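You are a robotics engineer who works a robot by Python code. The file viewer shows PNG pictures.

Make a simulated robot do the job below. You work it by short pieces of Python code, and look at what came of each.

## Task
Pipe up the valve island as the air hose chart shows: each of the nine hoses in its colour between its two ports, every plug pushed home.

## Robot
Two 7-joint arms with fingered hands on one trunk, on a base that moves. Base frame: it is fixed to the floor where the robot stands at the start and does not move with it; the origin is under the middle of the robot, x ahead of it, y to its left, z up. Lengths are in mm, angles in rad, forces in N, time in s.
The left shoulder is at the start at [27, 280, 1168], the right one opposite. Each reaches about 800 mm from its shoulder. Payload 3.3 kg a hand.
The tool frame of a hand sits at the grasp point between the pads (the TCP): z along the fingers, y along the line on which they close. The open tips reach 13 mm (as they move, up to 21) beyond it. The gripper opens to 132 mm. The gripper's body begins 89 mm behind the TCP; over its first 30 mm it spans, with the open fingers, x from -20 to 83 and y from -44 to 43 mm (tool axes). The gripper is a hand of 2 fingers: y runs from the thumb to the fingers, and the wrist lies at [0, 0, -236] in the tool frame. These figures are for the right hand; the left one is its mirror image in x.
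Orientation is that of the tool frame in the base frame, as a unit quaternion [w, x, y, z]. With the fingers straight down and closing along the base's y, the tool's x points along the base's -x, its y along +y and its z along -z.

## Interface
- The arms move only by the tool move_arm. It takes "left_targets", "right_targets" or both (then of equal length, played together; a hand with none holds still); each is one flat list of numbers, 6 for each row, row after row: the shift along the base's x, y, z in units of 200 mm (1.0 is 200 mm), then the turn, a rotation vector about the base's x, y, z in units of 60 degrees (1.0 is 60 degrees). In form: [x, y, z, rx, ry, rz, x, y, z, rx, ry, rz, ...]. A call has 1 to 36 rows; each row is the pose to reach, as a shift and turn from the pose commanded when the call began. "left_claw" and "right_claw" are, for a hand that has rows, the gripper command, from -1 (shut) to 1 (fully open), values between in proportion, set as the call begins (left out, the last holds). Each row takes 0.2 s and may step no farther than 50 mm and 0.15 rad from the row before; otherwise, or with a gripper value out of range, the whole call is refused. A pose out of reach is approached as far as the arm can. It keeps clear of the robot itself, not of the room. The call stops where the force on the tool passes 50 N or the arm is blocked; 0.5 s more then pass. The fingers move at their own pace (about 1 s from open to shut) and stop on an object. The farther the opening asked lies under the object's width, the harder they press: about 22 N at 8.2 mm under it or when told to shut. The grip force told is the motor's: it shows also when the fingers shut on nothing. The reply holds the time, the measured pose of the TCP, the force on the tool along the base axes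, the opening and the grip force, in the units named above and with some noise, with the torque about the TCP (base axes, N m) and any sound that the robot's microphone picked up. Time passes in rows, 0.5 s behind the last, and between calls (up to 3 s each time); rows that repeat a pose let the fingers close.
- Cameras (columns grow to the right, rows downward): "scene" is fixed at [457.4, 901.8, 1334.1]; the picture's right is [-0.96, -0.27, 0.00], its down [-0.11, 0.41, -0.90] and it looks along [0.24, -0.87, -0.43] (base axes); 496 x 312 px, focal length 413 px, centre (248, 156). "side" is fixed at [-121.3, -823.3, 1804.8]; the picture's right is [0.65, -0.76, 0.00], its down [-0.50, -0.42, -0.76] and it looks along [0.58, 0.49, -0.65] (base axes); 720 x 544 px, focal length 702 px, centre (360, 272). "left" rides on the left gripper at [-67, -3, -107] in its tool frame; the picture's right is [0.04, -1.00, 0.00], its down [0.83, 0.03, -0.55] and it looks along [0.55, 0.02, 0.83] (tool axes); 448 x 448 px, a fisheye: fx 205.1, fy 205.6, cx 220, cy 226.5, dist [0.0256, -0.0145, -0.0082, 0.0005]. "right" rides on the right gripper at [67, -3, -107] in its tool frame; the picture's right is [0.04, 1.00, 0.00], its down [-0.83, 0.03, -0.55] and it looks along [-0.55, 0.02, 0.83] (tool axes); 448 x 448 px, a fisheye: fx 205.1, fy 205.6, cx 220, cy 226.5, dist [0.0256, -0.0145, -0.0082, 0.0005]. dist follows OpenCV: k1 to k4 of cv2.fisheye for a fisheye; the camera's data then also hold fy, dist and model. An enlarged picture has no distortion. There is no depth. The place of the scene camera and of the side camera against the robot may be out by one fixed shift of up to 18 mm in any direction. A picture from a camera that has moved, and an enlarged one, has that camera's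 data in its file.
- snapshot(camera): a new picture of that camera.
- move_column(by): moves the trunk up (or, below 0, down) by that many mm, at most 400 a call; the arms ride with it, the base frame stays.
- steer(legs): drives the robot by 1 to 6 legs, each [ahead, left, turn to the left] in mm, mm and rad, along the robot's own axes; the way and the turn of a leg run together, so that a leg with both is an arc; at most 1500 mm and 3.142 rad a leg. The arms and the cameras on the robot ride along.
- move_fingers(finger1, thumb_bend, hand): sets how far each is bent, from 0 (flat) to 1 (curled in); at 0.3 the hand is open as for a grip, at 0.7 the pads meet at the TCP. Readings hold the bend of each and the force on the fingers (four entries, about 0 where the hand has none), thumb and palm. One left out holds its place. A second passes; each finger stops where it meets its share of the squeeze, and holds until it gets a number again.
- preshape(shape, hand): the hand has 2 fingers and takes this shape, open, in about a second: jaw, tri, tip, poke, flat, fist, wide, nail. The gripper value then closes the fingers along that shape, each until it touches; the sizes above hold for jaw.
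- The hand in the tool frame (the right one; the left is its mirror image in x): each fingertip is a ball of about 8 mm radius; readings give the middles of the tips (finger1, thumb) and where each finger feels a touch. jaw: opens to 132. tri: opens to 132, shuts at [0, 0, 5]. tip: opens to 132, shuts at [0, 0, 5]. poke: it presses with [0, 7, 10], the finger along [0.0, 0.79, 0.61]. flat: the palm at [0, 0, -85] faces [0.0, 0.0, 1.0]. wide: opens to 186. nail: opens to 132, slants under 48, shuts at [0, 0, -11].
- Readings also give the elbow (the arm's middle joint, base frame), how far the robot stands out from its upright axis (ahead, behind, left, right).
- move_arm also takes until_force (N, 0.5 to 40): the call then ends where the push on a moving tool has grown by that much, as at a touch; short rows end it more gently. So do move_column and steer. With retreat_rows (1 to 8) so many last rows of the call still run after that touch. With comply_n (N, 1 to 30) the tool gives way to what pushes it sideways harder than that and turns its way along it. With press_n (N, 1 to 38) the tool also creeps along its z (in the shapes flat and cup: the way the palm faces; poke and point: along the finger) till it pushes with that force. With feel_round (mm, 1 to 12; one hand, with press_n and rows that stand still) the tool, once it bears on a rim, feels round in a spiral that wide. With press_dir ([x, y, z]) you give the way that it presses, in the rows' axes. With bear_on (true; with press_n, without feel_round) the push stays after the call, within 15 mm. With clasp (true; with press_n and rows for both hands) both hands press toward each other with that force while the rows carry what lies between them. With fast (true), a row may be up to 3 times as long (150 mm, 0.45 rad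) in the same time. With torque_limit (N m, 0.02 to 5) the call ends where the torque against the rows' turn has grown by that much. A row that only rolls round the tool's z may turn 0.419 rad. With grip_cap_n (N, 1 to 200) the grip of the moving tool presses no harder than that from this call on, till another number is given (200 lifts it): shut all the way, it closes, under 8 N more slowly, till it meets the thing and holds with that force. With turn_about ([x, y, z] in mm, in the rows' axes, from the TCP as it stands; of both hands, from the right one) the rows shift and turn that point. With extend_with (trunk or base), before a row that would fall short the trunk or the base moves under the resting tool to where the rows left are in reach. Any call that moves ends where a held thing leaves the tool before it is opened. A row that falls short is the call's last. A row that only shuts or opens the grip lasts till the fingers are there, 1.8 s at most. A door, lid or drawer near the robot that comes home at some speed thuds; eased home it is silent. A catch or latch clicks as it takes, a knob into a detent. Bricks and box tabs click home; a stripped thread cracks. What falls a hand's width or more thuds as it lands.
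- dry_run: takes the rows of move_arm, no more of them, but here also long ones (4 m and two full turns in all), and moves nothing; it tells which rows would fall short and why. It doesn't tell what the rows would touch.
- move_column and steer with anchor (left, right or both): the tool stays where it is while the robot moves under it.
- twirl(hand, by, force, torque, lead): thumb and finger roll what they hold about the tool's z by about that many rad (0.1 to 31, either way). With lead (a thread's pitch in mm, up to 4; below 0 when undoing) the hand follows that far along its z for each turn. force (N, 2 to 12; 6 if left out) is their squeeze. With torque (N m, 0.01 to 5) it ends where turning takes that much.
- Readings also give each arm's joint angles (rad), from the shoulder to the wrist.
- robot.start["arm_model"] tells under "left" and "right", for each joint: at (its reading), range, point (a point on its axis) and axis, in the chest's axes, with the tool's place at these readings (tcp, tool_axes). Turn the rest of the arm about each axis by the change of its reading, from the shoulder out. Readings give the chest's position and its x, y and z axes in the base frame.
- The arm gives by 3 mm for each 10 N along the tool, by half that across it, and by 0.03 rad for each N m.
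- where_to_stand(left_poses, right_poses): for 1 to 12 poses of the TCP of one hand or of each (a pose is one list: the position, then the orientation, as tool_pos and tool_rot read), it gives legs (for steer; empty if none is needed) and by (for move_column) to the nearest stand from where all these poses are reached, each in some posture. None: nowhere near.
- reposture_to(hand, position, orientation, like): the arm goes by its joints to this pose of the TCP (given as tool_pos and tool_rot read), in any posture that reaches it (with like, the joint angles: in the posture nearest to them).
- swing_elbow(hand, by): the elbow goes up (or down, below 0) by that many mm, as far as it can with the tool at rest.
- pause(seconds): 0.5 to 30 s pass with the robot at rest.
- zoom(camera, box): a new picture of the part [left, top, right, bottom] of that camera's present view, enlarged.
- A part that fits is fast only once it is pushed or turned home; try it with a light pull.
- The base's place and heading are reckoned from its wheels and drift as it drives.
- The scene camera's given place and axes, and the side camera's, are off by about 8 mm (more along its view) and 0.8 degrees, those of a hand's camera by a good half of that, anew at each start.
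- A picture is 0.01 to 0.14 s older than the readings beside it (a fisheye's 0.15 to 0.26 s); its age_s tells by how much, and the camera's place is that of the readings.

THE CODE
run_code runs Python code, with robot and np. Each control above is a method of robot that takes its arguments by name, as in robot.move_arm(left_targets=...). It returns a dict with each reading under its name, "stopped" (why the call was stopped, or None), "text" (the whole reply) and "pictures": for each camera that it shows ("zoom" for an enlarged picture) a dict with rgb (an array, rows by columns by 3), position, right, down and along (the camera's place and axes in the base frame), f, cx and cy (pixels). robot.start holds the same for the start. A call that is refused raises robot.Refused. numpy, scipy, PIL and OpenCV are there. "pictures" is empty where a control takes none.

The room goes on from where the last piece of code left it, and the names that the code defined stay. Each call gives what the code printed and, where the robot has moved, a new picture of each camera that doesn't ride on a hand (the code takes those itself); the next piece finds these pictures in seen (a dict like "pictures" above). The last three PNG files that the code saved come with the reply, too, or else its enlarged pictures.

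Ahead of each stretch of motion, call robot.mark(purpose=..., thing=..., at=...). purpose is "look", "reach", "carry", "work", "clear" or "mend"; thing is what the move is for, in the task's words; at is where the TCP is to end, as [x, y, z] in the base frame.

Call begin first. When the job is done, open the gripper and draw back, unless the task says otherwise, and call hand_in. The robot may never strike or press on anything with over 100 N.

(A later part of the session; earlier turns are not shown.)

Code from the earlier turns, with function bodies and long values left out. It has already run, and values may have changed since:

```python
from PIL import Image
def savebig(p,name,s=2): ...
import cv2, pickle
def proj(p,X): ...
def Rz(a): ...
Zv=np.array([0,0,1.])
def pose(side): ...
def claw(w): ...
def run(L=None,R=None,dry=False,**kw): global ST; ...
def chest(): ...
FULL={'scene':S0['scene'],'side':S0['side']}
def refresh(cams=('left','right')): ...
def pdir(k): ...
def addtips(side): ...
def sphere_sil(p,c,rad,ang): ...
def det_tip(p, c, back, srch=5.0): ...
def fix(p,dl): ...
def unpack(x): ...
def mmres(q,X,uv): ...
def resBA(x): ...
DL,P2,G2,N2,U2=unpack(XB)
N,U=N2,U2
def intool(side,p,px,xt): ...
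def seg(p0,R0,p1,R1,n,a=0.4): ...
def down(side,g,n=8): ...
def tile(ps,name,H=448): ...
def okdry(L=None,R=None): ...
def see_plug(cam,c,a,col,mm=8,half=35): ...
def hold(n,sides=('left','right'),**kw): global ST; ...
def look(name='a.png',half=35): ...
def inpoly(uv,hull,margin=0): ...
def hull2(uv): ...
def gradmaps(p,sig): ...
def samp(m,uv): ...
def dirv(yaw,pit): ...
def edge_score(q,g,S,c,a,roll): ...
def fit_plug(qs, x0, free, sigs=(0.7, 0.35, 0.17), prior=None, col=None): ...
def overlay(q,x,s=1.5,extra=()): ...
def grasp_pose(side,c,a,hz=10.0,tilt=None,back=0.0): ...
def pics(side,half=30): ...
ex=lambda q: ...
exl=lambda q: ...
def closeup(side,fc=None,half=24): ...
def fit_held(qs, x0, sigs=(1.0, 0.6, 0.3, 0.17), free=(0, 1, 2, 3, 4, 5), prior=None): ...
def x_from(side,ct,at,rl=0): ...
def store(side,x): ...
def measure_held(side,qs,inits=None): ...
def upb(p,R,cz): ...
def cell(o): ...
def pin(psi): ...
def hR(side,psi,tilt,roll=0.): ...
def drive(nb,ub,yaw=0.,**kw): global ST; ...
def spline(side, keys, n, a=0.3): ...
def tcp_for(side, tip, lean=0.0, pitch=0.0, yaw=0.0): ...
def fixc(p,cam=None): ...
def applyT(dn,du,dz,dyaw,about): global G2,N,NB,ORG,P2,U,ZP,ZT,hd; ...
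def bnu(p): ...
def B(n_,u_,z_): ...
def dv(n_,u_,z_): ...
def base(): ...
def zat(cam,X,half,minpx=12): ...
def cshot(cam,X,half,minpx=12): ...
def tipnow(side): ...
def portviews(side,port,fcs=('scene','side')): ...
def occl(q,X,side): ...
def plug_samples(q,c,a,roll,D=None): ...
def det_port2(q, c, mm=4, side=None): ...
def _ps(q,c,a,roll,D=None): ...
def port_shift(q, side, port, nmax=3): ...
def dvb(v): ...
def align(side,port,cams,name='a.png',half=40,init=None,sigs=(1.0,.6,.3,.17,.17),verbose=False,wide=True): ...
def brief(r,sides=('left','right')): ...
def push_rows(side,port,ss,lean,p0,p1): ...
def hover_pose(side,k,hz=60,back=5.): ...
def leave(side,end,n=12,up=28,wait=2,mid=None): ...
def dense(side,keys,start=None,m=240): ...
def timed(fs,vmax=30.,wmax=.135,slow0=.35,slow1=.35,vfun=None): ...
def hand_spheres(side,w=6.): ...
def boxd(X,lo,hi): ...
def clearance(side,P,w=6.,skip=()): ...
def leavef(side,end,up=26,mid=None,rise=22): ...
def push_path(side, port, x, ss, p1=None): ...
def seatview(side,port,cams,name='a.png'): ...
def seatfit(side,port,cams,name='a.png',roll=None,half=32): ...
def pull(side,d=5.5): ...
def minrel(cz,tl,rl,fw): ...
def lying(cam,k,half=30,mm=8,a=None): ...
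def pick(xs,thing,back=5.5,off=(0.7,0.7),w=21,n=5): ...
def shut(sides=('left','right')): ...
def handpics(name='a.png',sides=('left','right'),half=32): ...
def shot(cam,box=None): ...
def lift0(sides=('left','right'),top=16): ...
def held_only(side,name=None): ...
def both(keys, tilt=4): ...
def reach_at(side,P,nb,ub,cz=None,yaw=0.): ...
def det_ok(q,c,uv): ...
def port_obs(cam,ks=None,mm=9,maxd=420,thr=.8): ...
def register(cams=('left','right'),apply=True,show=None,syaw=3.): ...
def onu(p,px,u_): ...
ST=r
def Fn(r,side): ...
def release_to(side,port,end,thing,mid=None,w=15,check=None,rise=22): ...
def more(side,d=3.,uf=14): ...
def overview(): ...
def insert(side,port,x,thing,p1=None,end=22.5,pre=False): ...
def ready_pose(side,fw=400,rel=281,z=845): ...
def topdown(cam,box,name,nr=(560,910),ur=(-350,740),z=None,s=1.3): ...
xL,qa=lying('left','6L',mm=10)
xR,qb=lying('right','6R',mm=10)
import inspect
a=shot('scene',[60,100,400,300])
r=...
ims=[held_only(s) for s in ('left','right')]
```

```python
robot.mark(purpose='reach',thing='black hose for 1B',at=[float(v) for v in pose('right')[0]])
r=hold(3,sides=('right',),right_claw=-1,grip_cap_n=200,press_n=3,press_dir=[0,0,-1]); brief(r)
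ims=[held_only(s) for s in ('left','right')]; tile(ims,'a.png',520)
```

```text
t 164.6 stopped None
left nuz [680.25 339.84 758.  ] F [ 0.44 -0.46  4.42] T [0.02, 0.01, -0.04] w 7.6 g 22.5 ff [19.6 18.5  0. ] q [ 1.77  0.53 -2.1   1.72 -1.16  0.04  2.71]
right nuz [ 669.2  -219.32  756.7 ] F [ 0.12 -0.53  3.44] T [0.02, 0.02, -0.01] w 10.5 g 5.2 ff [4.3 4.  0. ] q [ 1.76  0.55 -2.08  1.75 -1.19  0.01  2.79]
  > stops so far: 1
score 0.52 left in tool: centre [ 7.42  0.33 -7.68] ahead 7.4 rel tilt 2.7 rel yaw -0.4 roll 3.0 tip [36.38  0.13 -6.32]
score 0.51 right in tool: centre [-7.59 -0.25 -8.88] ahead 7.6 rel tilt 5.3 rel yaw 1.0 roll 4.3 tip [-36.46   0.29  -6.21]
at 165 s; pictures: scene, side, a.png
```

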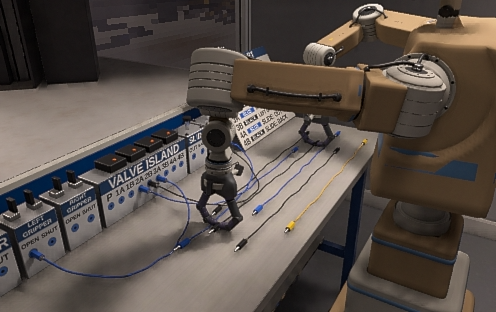

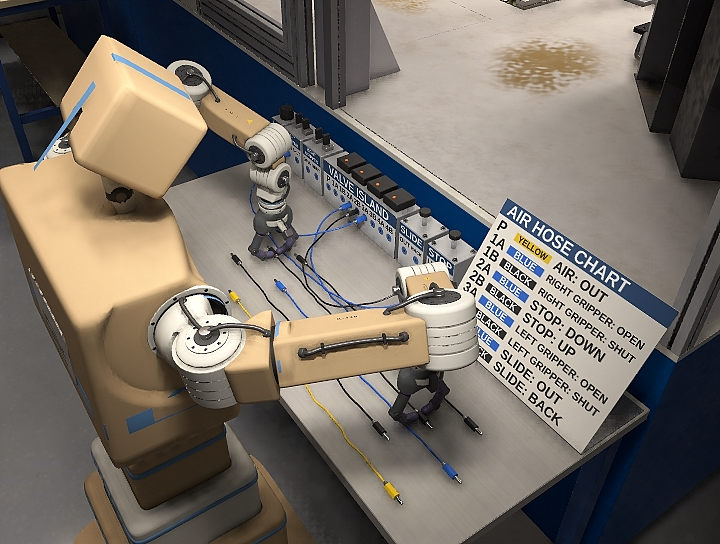

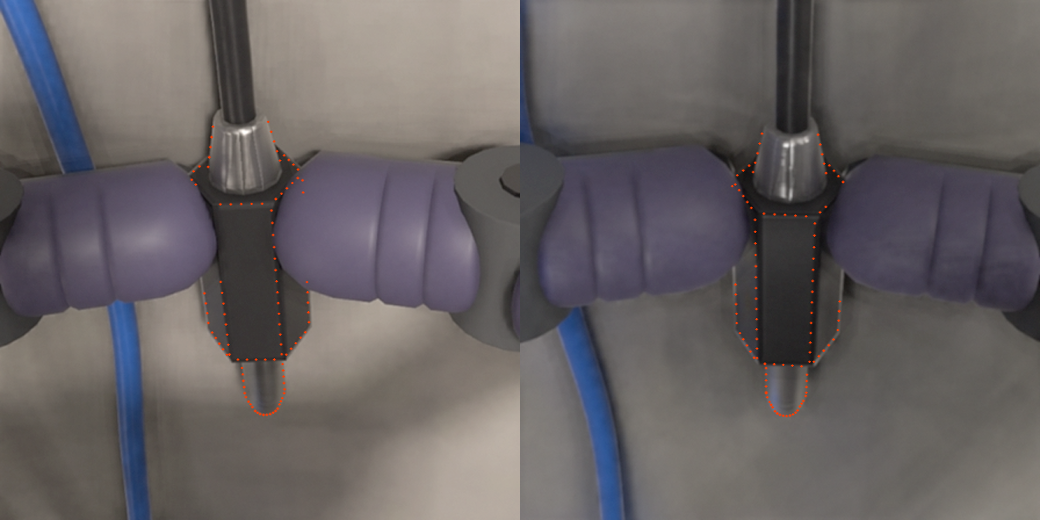

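```python
print({k:v for k,v in ST.items() if k.startswith('right_') and 'joint' not in k})
robot.mark(purpose='mend',thing='black hose for 1B',at=[float(v) for v in pose('right')[0]])
r=hold(2,sides=('right',),right_claw=claw(17),press_n=3,press_dir=[0,0,-1]); brief(r,('right',))
r=shut(('right',))
ims=[held_only(s) for s in ('left','right')]; tile(ims,'a.png',520)
```

```text
{'right_tool_pos': [584.3, -390.7, 756.7], 'right_tool_rot': [0.02, 0.81, 0.586, -0.028], 'right_contact_force': [0.0, 1.2, 1.8], 'right_mean force': [-0.03, -0.54, 3.44], 'right_torque': [0.02, 0.02, -0.01], 'right_grip_width': 10.5, 'right_gripper_force': 5.2, 'right_shape': 'nail', 'right_bend': [0.73, 0.57], 'right_finger forces': [4.3, 0.0, 0.0, 0.1, 4.0, 0.0], 'right_fingertips': [[-0.5, 11.8, -12.3], [0.5, -14.5, -12.4]], 'right_touch': [[0.1, 6.7, -8.5], [-0.2, -7.7, -9.3]], 'right_elbow': [450.9, -486.4, 1152.3]}
t 165.5 stopped None
right nuz [ 668.68 -218.95  756.9 ] F [-0.01  0.23  0.6 ] T [0.03, -0.02, -0.01] w 15.5 g 0.1 ff [0.1 0.7 0. ] q [ 1.76  0.55 -2.08  1.75 -1.19  0.01  2.79]
  > stops so far: 1
t 167.1 stopped None
right nuz [ 669.5  -218.92  758.  ] F [ 0.18 -0.63  3.63] T [0.03, -0.02, 0.02] w 9.1 g 14.2 ff [12.5 11.7  0. ] q [ 1.76  0.55 -2.08  1.75 -1.19  0.01  2.79]
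  > stops so far: 1
score 0.52 left in tool: centre [ 6.81  0.26 -8.47] ahead 6.8 rel tilt 3.1 rel yaw -0.2 roll 2.0 tip [35.77  0.16 -6.89]
score 0.45 right in tool: centre [-6.61 -0.52 -7.8 ] ahead 6.6 rel tilt 2.3 rel yaw -0.4 roll 3.5 tip [-35.59  -0.71  -6.63]
at 167 s; pictures: scene, side, a.png
```

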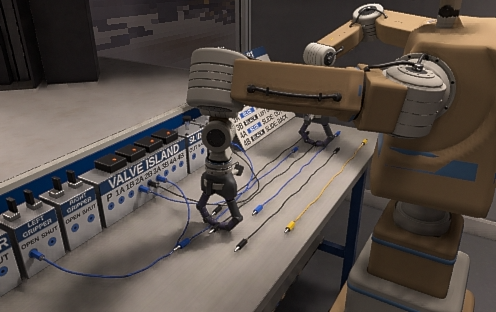

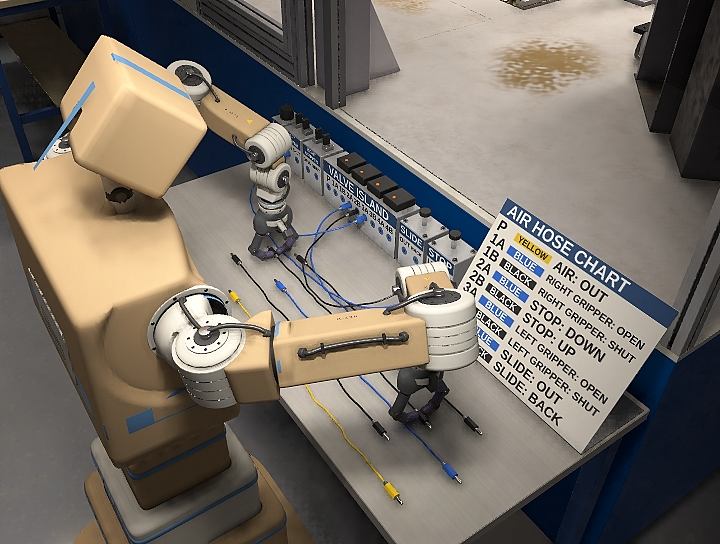

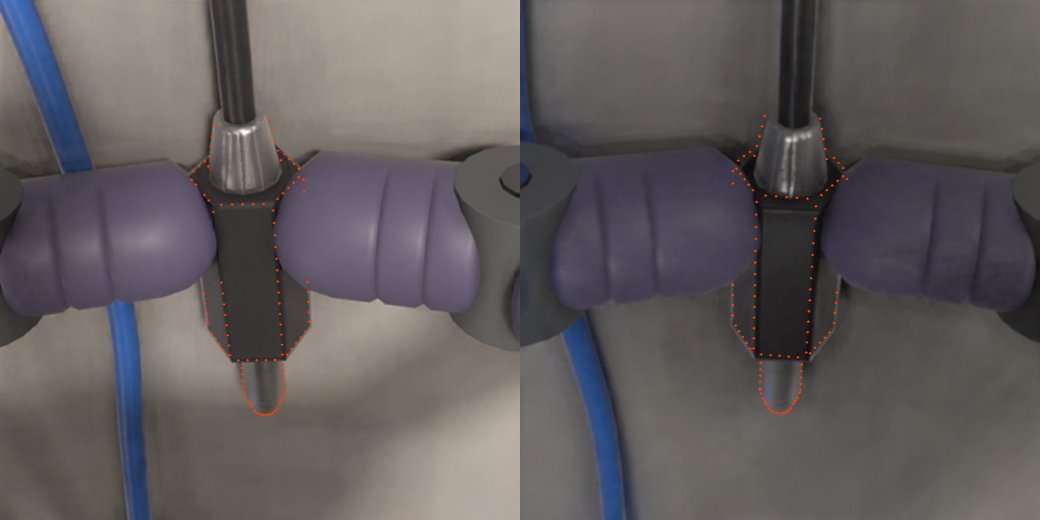

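```python
robot.mark(purpose='carry',thing='black hose for 1B',at=[float(v) for v in pose('left')[0]+Zv*16])
r=lift0()
ims=[held_only(s) for s in ('left','right')]; tile(ims,'a.png',520)
```

```text
t 168.9 stopped None
left nuz [677.3  340.66 773.3 ] F [ 0.45  0.23 -0.5 ] T [-0.01, 0.0, 0.0] w 7.3 g 21.7 ff [18.4 17.7  0.1] q [ 1.81  0.55 -2.08  1.76 -1.2   0.05  2.73]
right nuz [ 665.97 -217.85  771.6 ] F [-0.63  0.75  0.1 ] T [0.05, 0.0, 0.0] w 5.6 g 22.2 ff [17.9 17.1  0. ] q [ 1.79  0.56 -2.06  1.79 -1.22  0.03  2.81]
  > stops so far: 1
score 0.52 left in tool: centre [ 6.82  0.26 -8.12] ahead 6.8 rel tilt 2.1 rel yaw 0.4 roll 2.5 tip [35.8   0.45 -7.06]
score 0.48 right in tool: centre [-6.68 -0.1  -7.61] ahead 6.7 rel tilt 3.5 rel yaw -0.5 roll 2.7 tip [-35.63  -0.37  -5.82]
at 169 s; pictures: scene, side, a.png
```

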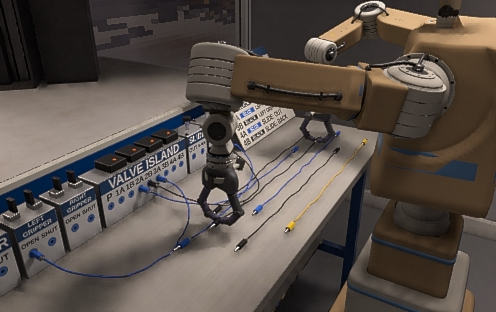

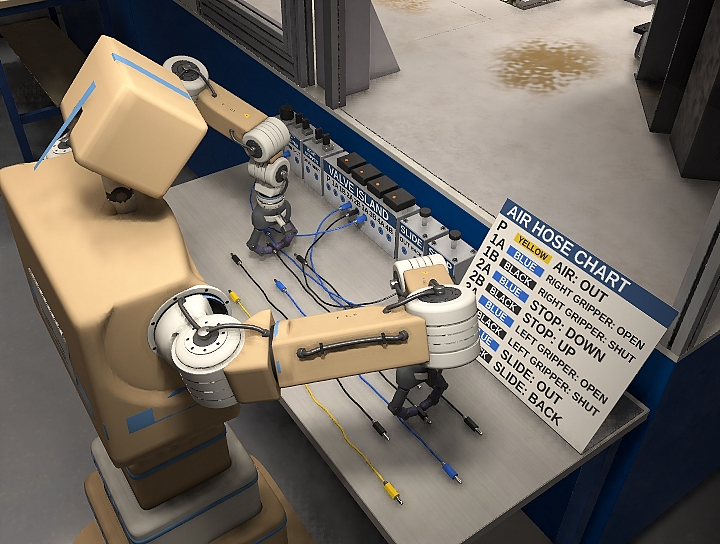

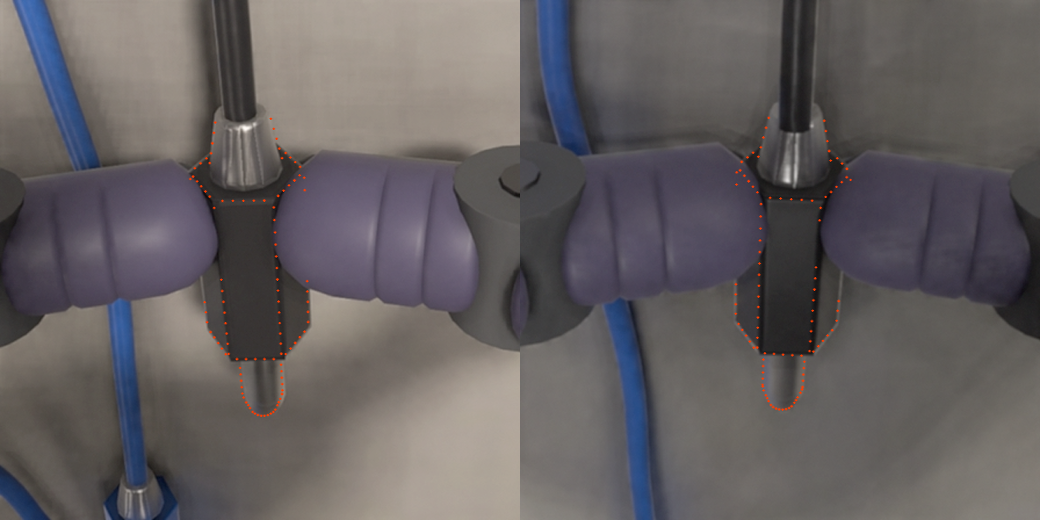

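```python
print(ST['text'])
print(chest()[0], bnu(chest()[0]))
for ub in (330,350,370,390,400,410):
    print('L RGs',ub,[reach_at('left',tcp_for('left',P2['RGs']+N*s,l,3),358,ub) for l in (0,-6,6) for s in (-5,20)])
for yaw in (15,20,25,30,35):
    for nb in ({15:325,20:315,25:305,30:297,35:292}[yaw],):
        for ub in (420,450,480,510,540):
            print('R 1B',yaw,nb,ub,[reach_at('right',tcp_for('right',P2['1B']+N*s,13,3),nb,ub,yaw=yaw) for s in (-5,20)])
```

```text
time: 168.9
left_tool_pos: [746.6, 145.3, 773.3]
left_tool_rot: [-0.02, 0.806, 0.59, 0.027]
left_contact_force: [0.5, 0.1, -0.5]
left_torque: [-0.01, 0.0, 0.0]
left_grip_width: 7.3
left_gripper_force: 21.7
left_shape: nail
left_bend: [0.74, 0.89]
left_finger forces: [18.4, 0.1, 0.0, 0.0, 17.7, 0.1]
left_fingertips: [[0.4, 10.8, -11.7], [0.6, -11.8, -11.4]]
left_touch: [[-0.5, 5.6, -7.0], [1.2, -5.9, -8.6]]
left_joint angles: [1.806, 0.548, -2.084, 1.759, -1.196, 0.051, 2.73]
left_elbow: [679.6, 302.9, 1165.3]
right_tool_pos: [581.6, -388.4, 771.6]
right_tool_rot: [0.02, 0.81, 0.586, -0.028]
right_contact_force: [-0.4, 0.9, 0.1]
right_torque: [0.05, 0.0, 0.0]
right_grip_width: 5.6
right_gripper_force: 22.2
right_shape: nail
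right_bend: [0.73, 0.88]
right_finger forces: [17.9, 0.0, 0.0, 0.0, 17.1, 0.0]
right_fingertips: [[0.3, 11.3, -10.7], [-0.3, -11.2, -11.8]]
right_touch: [[-1.2, 6.5, -7.4], [-1.2, -6.8, -7.6]]
right_joint angles: [1.791, 0.56, -2.056, 1.792, -1.222, 0.03, 2.812]
right_elbow: [448.7, -491.0, 1160.8]
left joints allow a turn about the tool's z of: [5.76, -0.349]
right joints allow a turn about the tool's z of: [0.175, -5.934]
trunk travel left (down, up): [-410.0, 351.0]
robot x, y, heading: [287.6, -15.7, -0.283]
stands out: [462.0, 311.0, 483.0, 485.0]
chest position: [302.1, -16.2, 1127.9]
chest axes: [[0.9587, -0.2796, -0.0522], [0.28, 0.96, 0.0], [0.0501, -0.0146, 0.9986]]
stops so far: 1
[ 302.1  -16.2 1127.9] [ 294.62   62.78 1127.9 ]
L RGs 330 [(0.0, 0.26, 1.09), (0.0, 0.24, 0.81), (0.0, 0.22, 1.01), (0.0, 0.2, 0.69), (0.0, 0.3, 1.15), (0.0, 0.29, 0.89)]
L RGs 350 [(0.0, 0.26, 1.05), (0.0, 0.24, 0.75), (0.0, 0.22, 0.95), (0.0, 0.22, 0.61), (0.0, 0.3, 1.12), (0.0, 0.29, 0.85)]
L RGs 370 [(0.0, 0.26, 0.99), (0.0, 0.25, 0.67), (0.0, 0.21, 0.87), (0.0, 0.15, 0.55), (0.0, 0.3, 1.07), (0.0, 0.29, 0.79)]
L RGs 390 [(0.0, 0.25, 0.92), (0.0, 0.21, 0.6), (0.0, 0.21, 0.77), (0.0, 0.06, 0.51), (0.0, 0.3, 1.02), (0.0, 0.29, 0.72)]
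L RGs 400 [(0.0, 0.25, 0.88), (0.0, 0.17, 0.57), (0.0, 0.17, 0.72), (5.1, 0.0, 0.48), (0.0, 0.3, 0.99), (0.0, 0.3, 0.68)]
L RGs 410 [(0.0, 0.25, 0.83), (0.0, 0.13, 0.55), (0.0, 0.12, 0.66), (23.8, 0.0, 0.49), (0.0, 0.3, 0.96), (0.0, 0.27, 0.65)]
R 1B 15 325 420 [(0.0, 0.11, 0.55), (43.8, 0.0, 0.66)]
R 1B 15 325 450 [(0.0, 0.15, 0.81), (0.0, 0.03, 0.47)]
R 1B 15 325 480 [(0.0, 0.16, 1.0), (0.0, 0.14, 0.7)]
R 1B 15 325 510 [(0.0, 0.17, 1.14), (0.0, 0.15, 0.89)]
R 1B 15 325 540 [(0.0, 0.18, 1.24), (0.0, 0.17, 1.02)]
R 1B 20 315 420 [(0.0, 0.14, 0.8), (0.0, 0.01, 0.47)]
R 1B 20 315 450 [(0.0, 0.16, 1.0), (0.0, 0.14, 0.71)]
R 1B 20 315 480 [(0.0, 0.17, 1.15), (0.0, 0.15, 0.92)]
R 1B 20 315 510 [(0.0, 0.17, 1.27), (0.0, 0.16, 1.06)]
R 1B 20 315 540 [(0.0, 0.18, 1.35), (0.0, 0.17, 1.16)]
R 1B 25 305 420 [(0.0, 0.15, 1.0), (0.0, 0.13, 0.71)]
R 1B 25 305 450 [(0.0, 0.16, 1.16), (0.0, 0.15, 0.93)]
R 1B 25 305 480 [(0.0, 0.17, 1.28), (0.0, 0.16, 1.08)]
R 1B 25 305 510 [(0.0, 0.17, 1.38), (0.0, 0.16, 1.19)]
R 1B 25 305 540 [(0.0, 0.17, 1.46), (0.0, 0.16, 1.28)]
R 1B 30 297 420 [(0.0, 0.16, 1.17), (0.0, 0.14, 0.95)]
R 1B 30 297 450 [(0.0, 0.16, 1.3), (0.0, 0.15, 1.11)]
R 1B 30 297 480 [(0.0, 0.16, 1.4), (0.0, 0.16, 1.23)]
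R 1B 30 297 510 [(0.0, 0.16, 1.49), (0.0, 0.16, 1.32)]
R 1B 30 297 540 [(0.0, 0.15, 1.56), (0.0, 0.15, 1.4)]
R 1B 35 292 420 [(0.0, 0.16, 1.33), (0.0, 0.15, 1.15)]
R 1B 35 292 450 [(0.0, 0.16, 1.44), (0.0, 0.15, 1.27)]
R 1B 35 292 480 [(0.0, 0.15, 1.53), (0.0, 0.15, 1.37)]
R 1B 35 292 510 [(0.0, 0.14, 1.61), (0.0, 0.14, 1.45)]
R 1B 35 292 540 [(0.0, 0.13, 1.66), (0.0, 0.14, 1.51)]
at 169 s; pictures: none, as the robot has not moved
```

```python
print(robot.start['stands out'], robot.start.get('robot x, y, heading'))
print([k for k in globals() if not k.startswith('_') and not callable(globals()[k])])
s0=robot.start['pictures']; 
tile([s0['scene'],s0['side']],'a.png',620)
tile([shot('scene'),shot('side')],'b.png',620)
```

```text
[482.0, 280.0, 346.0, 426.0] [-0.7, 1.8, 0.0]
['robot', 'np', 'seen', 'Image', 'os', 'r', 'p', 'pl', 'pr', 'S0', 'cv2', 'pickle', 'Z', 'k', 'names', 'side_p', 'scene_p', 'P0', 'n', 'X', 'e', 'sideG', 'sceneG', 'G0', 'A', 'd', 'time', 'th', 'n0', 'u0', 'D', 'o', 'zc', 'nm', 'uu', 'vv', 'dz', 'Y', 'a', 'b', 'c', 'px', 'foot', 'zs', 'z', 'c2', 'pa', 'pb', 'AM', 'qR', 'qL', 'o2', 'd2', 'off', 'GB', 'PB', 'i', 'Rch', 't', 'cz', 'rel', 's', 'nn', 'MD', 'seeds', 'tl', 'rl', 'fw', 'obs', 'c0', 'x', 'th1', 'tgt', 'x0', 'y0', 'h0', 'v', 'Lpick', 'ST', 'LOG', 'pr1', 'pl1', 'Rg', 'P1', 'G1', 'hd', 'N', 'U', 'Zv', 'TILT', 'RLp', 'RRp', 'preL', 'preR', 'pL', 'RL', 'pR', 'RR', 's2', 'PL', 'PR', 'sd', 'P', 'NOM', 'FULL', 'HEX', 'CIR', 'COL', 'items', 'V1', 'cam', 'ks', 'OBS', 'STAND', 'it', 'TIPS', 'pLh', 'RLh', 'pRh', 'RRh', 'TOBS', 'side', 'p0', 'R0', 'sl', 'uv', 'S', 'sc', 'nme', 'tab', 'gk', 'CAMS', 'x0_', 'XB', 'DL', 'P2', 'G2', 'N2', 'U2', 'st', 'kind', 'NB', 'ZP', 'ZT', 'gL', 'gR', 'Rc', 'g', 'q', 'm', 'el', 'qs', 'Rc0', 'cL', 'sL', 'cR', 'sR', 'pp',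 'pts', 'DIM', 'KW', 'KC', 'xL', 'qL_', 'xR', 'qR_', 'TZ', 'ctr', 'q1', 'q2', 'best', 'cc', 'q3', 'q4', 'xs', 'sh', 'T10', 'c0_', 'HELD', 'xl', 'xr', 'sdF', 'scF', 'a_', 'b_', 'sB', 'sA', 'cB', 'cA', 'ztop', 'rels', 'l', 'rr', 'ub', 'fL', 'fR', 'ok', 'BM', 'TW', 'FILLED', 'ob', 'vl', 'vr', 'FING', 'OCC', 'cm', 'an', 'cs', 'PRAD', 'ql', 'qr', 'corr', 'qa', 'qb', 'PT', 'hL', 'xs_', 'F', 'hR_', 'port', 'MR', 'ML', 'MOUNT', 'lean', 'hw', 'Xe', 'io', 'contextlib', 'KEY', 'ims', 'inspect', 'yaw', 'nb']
at 169 s; pictures: a.png, b.png
```

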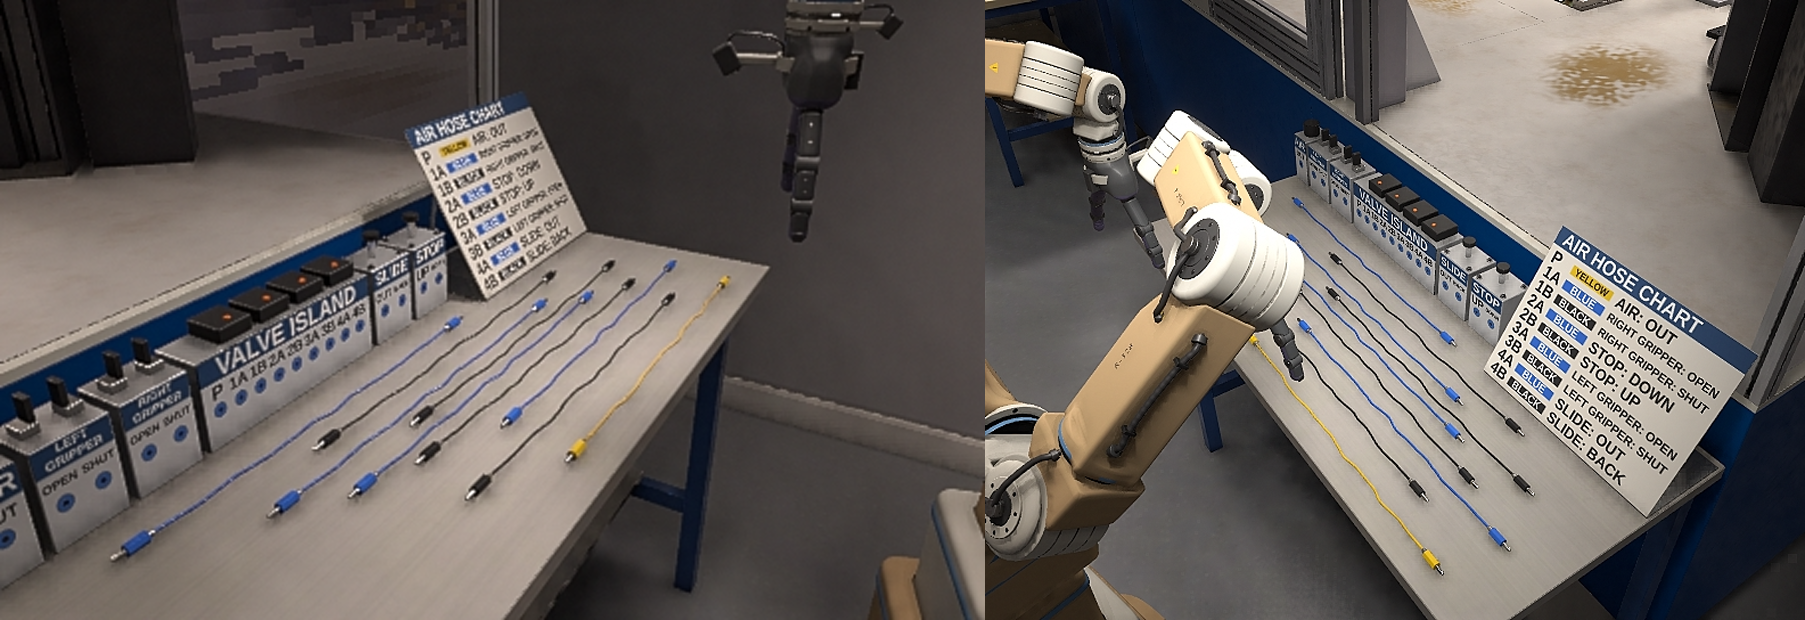

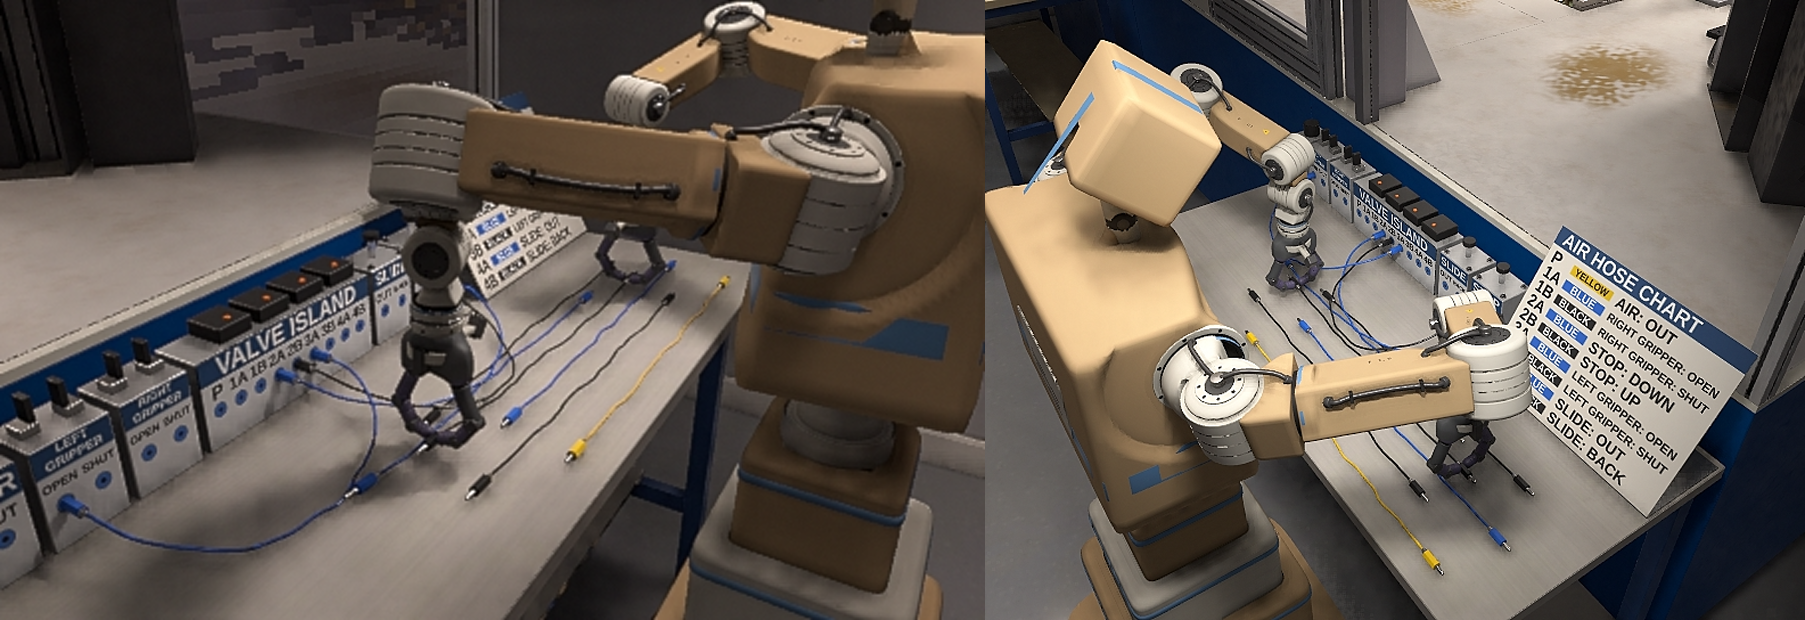

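```python
def rob2w(pts):
    x_,y_,h_=ST['robot x, y, heading']; return np.array([x_,y_,0])+np.asarray(pts,float)@Rz(h_).T
def drawpoly(q,polys,s=2,cols=None):
    im=np.ascontiguousarray(cv2.resize((255*(q['rgb']/255.)**.7).astype(np.uint8),None,fx=s,fy=s,interpolation=cv2.INTER_CUBIC))
    for i,P_ in enumerate(polys):
        uv=proj(q,P_)*s; cv2.polylines(im,[np.round(uv).astype(np.int32)],True,(cols or [(255,0,0),(0,255,0),(0,255,255),(255,0,255),(255,255,0)])[i%5],1,cv2.LINE_AA)
    return im
def rect(x0,x1,w,z): return rob2w([[x0,-w,z],[x1,-w,z],[x1,w,z],[x0,w,z]])
polys=[rect(-117,117,150,760),rect(-117,117,150,860),rect(-280,280,250,250),rect(-117,117,117,600)]
Image.fromarray(drawpoly(fixc(shot('scene'),'scene'),polys,3)).save('a.png')
Image.fromarray(drawpoly(fixc(shot('side'),'side'),polys,2)).save('b.png')
```

```text
at 169 s; pictures: a.png, b.png
```

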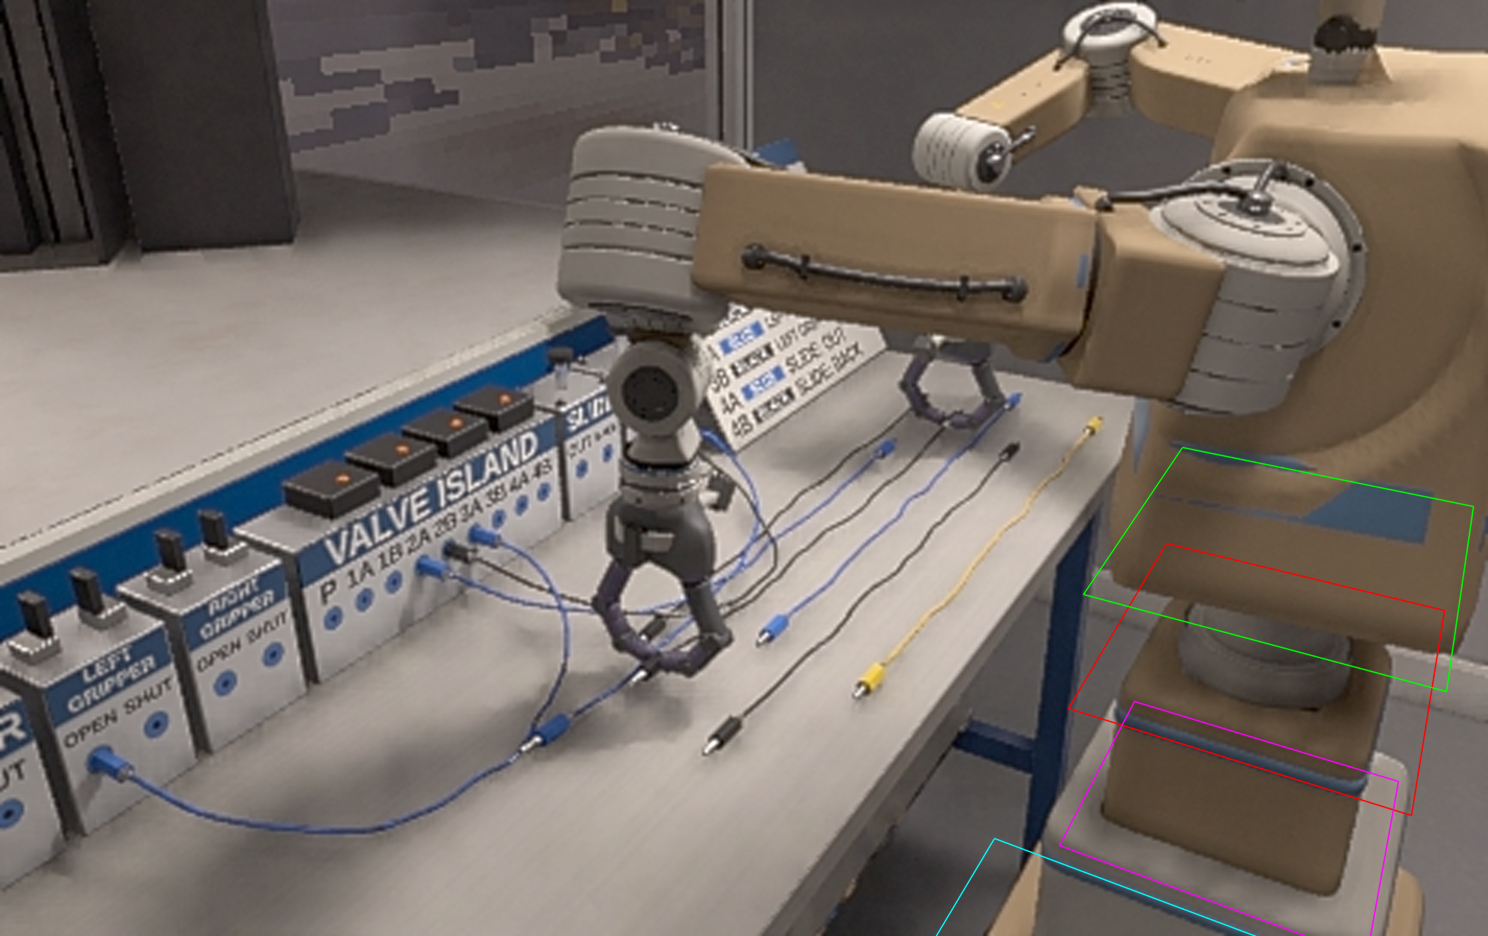

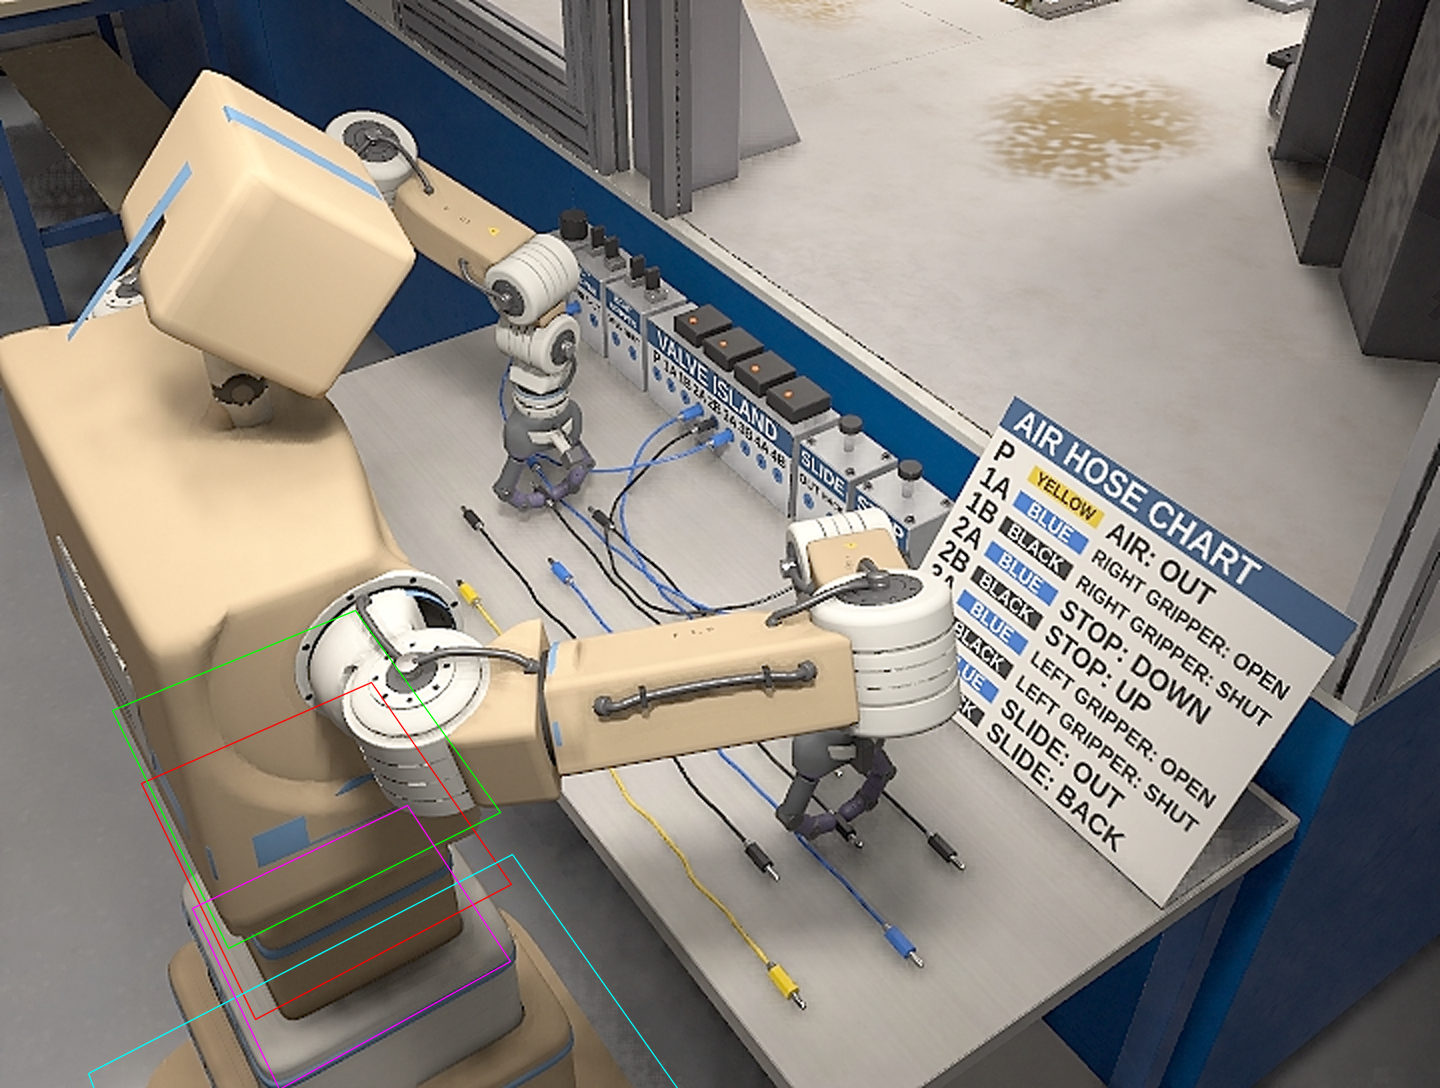

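```python
q=fixc(shot('side',[20,380,400,544]),'side')
def circ(R_,z): return rob2w([[R_*np.cos(a),R_*np.sin(a),z] for a in np.linspace(0,2*np.pi,72)])
Image.fromarray(drawpoly(q,[circ(280,100),circ(280,200),circ(250,250),circ(280,300)],2)).save('a.png')
q0=fixc(dict(robot.start['pictures']['side']),'side'); print(q['rgb'].shape)
```

```text
(544, 720, 3)
at 169 s; pictures: a.png
```

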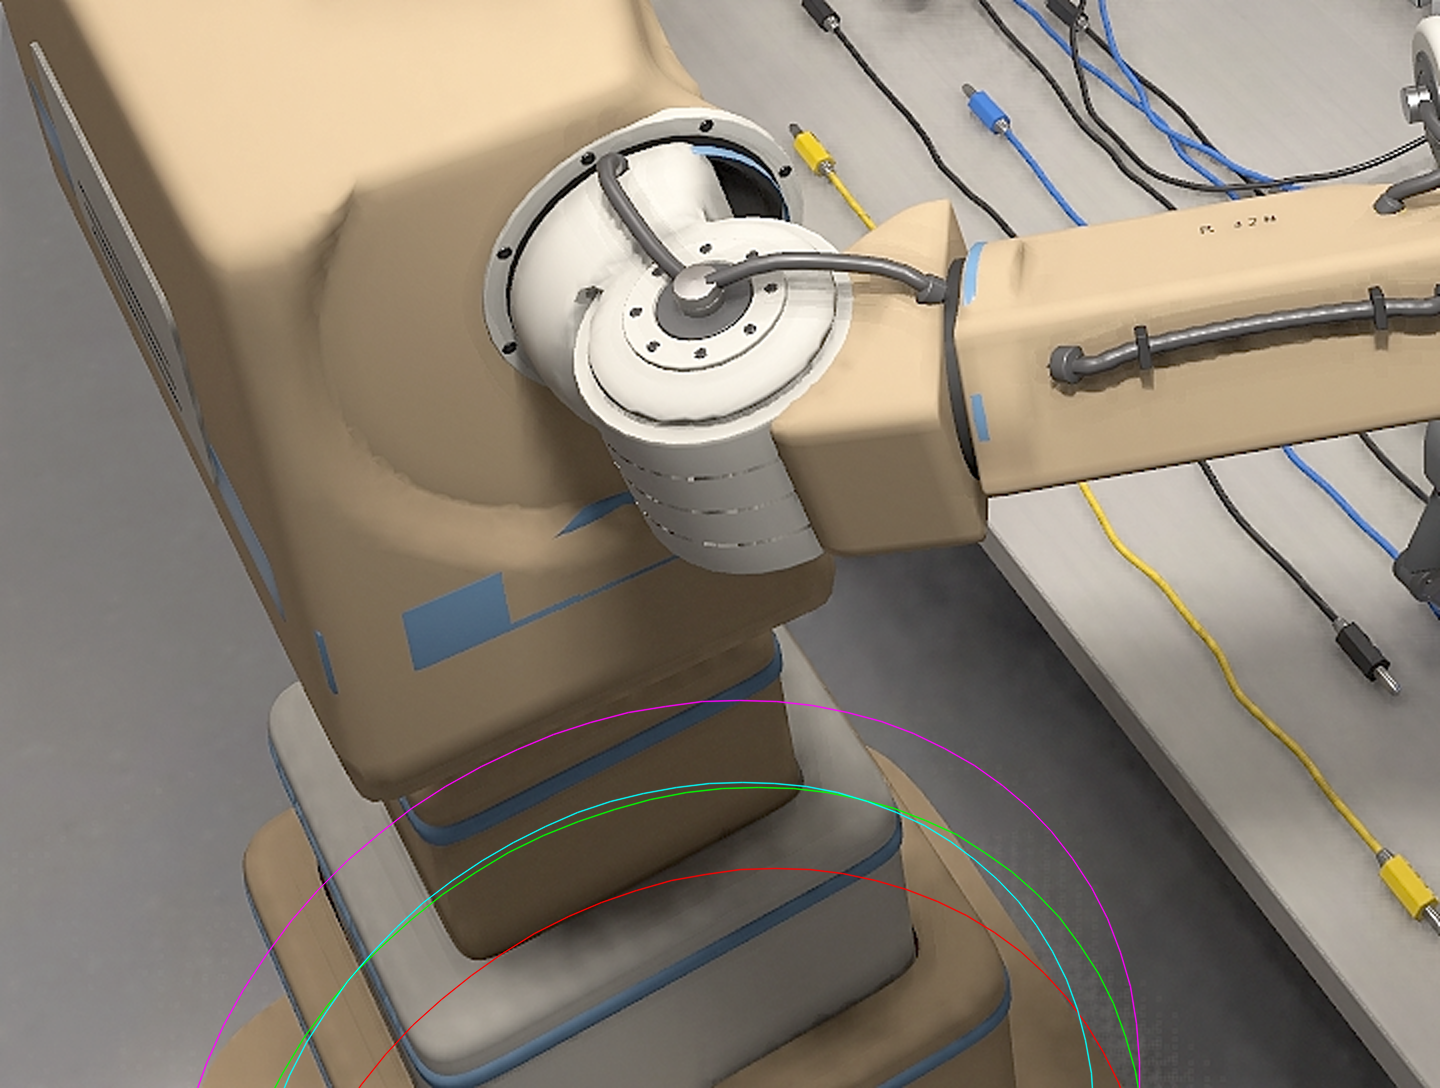

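```python
uc=61.
PL,PR=timed(both([(.25,634,uc,556,795,80),(.52,590,uc,535,838,62),(.76,592,uc,480,895,50),(1,615,uc,420,950,40)]))
print(len(PL))
if okdry(PL,PR):
    robot.mark(purpose='carry',thing='black hose for 1B',at=[float(v) for v in PL[-1][0]])
    r=run(PL,PR); brief(r)
    refresh(); tile([FULL['left'],FULL['right']],'a.png',600)
```

```text
10
t 171.6 stopped None
left nuz [615.39 269.31 951.  ] F [-0.95  0.77 -1.1 ] T [-0.01, 0.01, 0.0] w 6.3 g 21.9 ff [19.9 19.6  0. ] q [ 2.35  0.46 -1.95  2.15 -1.24  0.46  2.35]
right nuz [ 615.76 -149.86  950.8 ] F [0.15 0.56 0.1 ] T [0.0, -0.02, 0.0] w 5.2 g 22.2 ff [20.5 20.4  0.1] q [ 2.33  0.47 -1.93  2.15 -1.26  0.46  2.33]
  > stops so far: 1
at 172 s; pictures: scene, side, a.png
```

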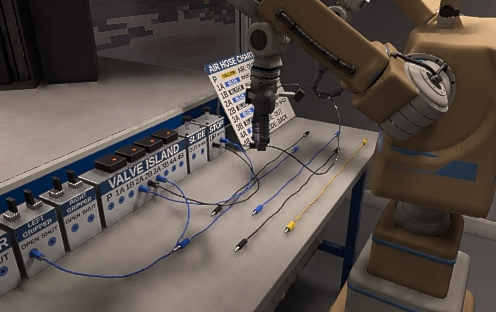

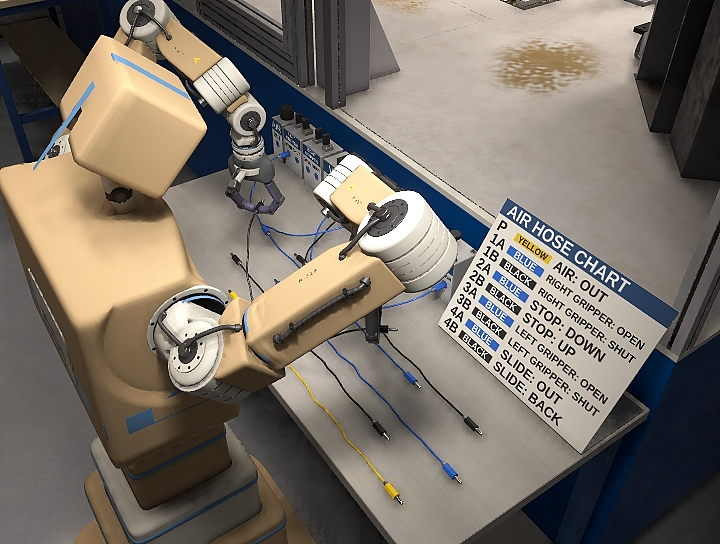

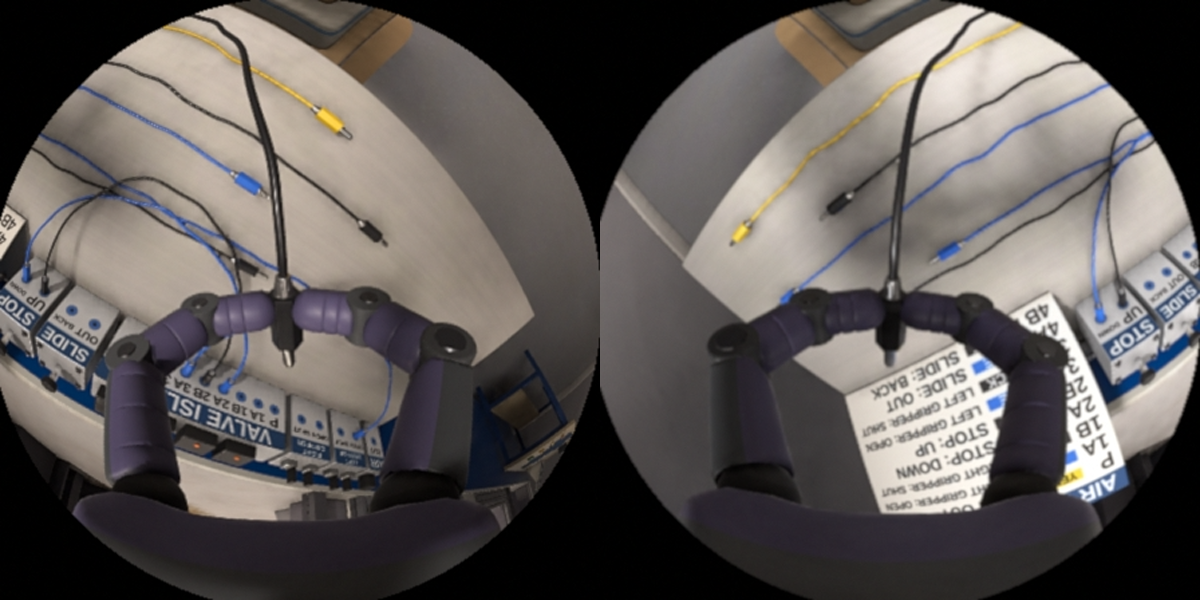

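```python
nb0,ub0,_=base()
robot.mark(purpose='carry',thing='black hose for 1B',at=[float(v) for v in pose('left')[0]+dv(348-nb0,325-ub0,0)])
r=drive(348,325,0); brief(r); print(base())
ob=register(show='a.png'); print(base())
ims=[held_only(s) for s in ('left','right')]; tile(ims,'b.png',420)
```

```text
t 173.4 stopped None
left nuz [684.76 539.74 950.5 ] F [-0.11  1.11  0.2 ] T [-0.02, 0.05, 0.01] w 6.3 g 21.9 ff [19.9 19.7  0.1] q [ 2.35  0.45 -1.95  2.16 -1.24  0.46  2.36]
right nuz [685.2  122.16 951.2 ] F [0.58 0.89 0.4 ] T [-0.03, 0.02, 0.0] w 5.2 g 21.7 ff [20.5 20.3  0.1] q [ 2.33  0.48 -1.94  2.15 -1.26  0.46  2.33]
  > stops so far: 1
(np.float64(345.5), np.float64(332.8), np.float64(-0.26))
Traceback (most recent call last):
  File "code108", line 4, in <module>
    ob=register(show='a.png'); print(base())
  File "code73", line 18, in register
    refresh(cams); ob=[o for c in cams for o in port_obs(c)]
                                                ~~~~~~~~^^^
  File "code73", line 10, in port_obs
    q0=fixc(FULL[cam],cam); d=P2[k]-q0['position']; D=np.linalg.norm(d)
                              ~~^^^
KeyError: 'save'
at 174 s; pictures: scene, side
```

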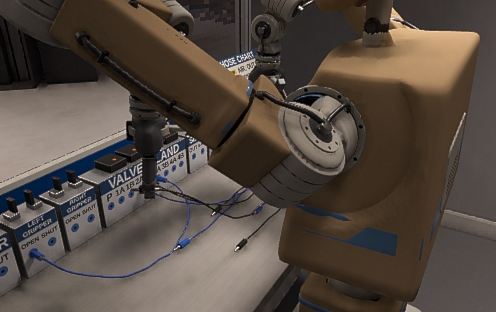

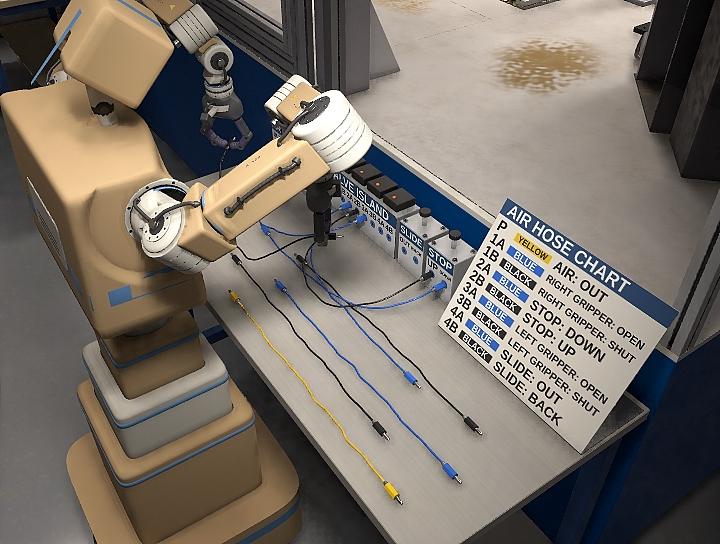

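```python
names=list(P2); print(names)
ob=register(show='a.png'); print(base())
ims=[held_only(s) for s in ('left','right')]; tile(ims,'b.png',420)
q=fixc(shot('side',[40,330,330,544]),'side')
def rrect(x0,x1,w,r_,z):
    pts=[]
    for cx,cy,a0 in ((x1-r_,w-r_,0),(x0+r_,w-r_,90),(x0+r_,-w+r_,180),(x1-r_,-w+r_,270)):
        pts+=[[cx+r_*np.cos(np.radians(a0+a)),cy+r_*np.sin(np.radians(a0+a)),z] for a in range(0,91,10)]
    return rob2w(pts)
Image.fromarray(drawpoly(q,[rrect(-280,280,250,90,200),rrect(-280,280,250,90,260)],2)).save('c.png')
```

```text
['AIR', 'LGo', 'LGs', 'RGo', 'RGs', 'P', '1A', '1B', '2A', '2B', '3A', '3B', '4A', '4B', 'SLo', 'SLb', 'STu', 'STd']
register [('l', 'LGs'), ('l', 'P'), ('l', '1A'), ('l', '1B'), ('r', '3B'), ('r', '4A'), ('r', '4B')] dn du dz [-2.76 -0.15 -0.02] yaw deg -0.02 rms 0.23
(np.float64(348.3), np.float64(332.8), np.float64(-0.24))
score 0.62 left in tool: centre [ 6.64  0.29 -8.3 ] ahead 6.6 rel tilt 0.6 rel yaw 0.3 roll 2.0 tip [35.64  0.43 -8.01]
score 0.54 right in tool: centre [-5.76  0.13 -8.49] ahead 5.8 rel tilt 0.8 rel yaw -0.2 roll -0.5 tip [-34.75   0.03  -8.09]
at 174 s; pictures: a.png, b.png, c.png
```

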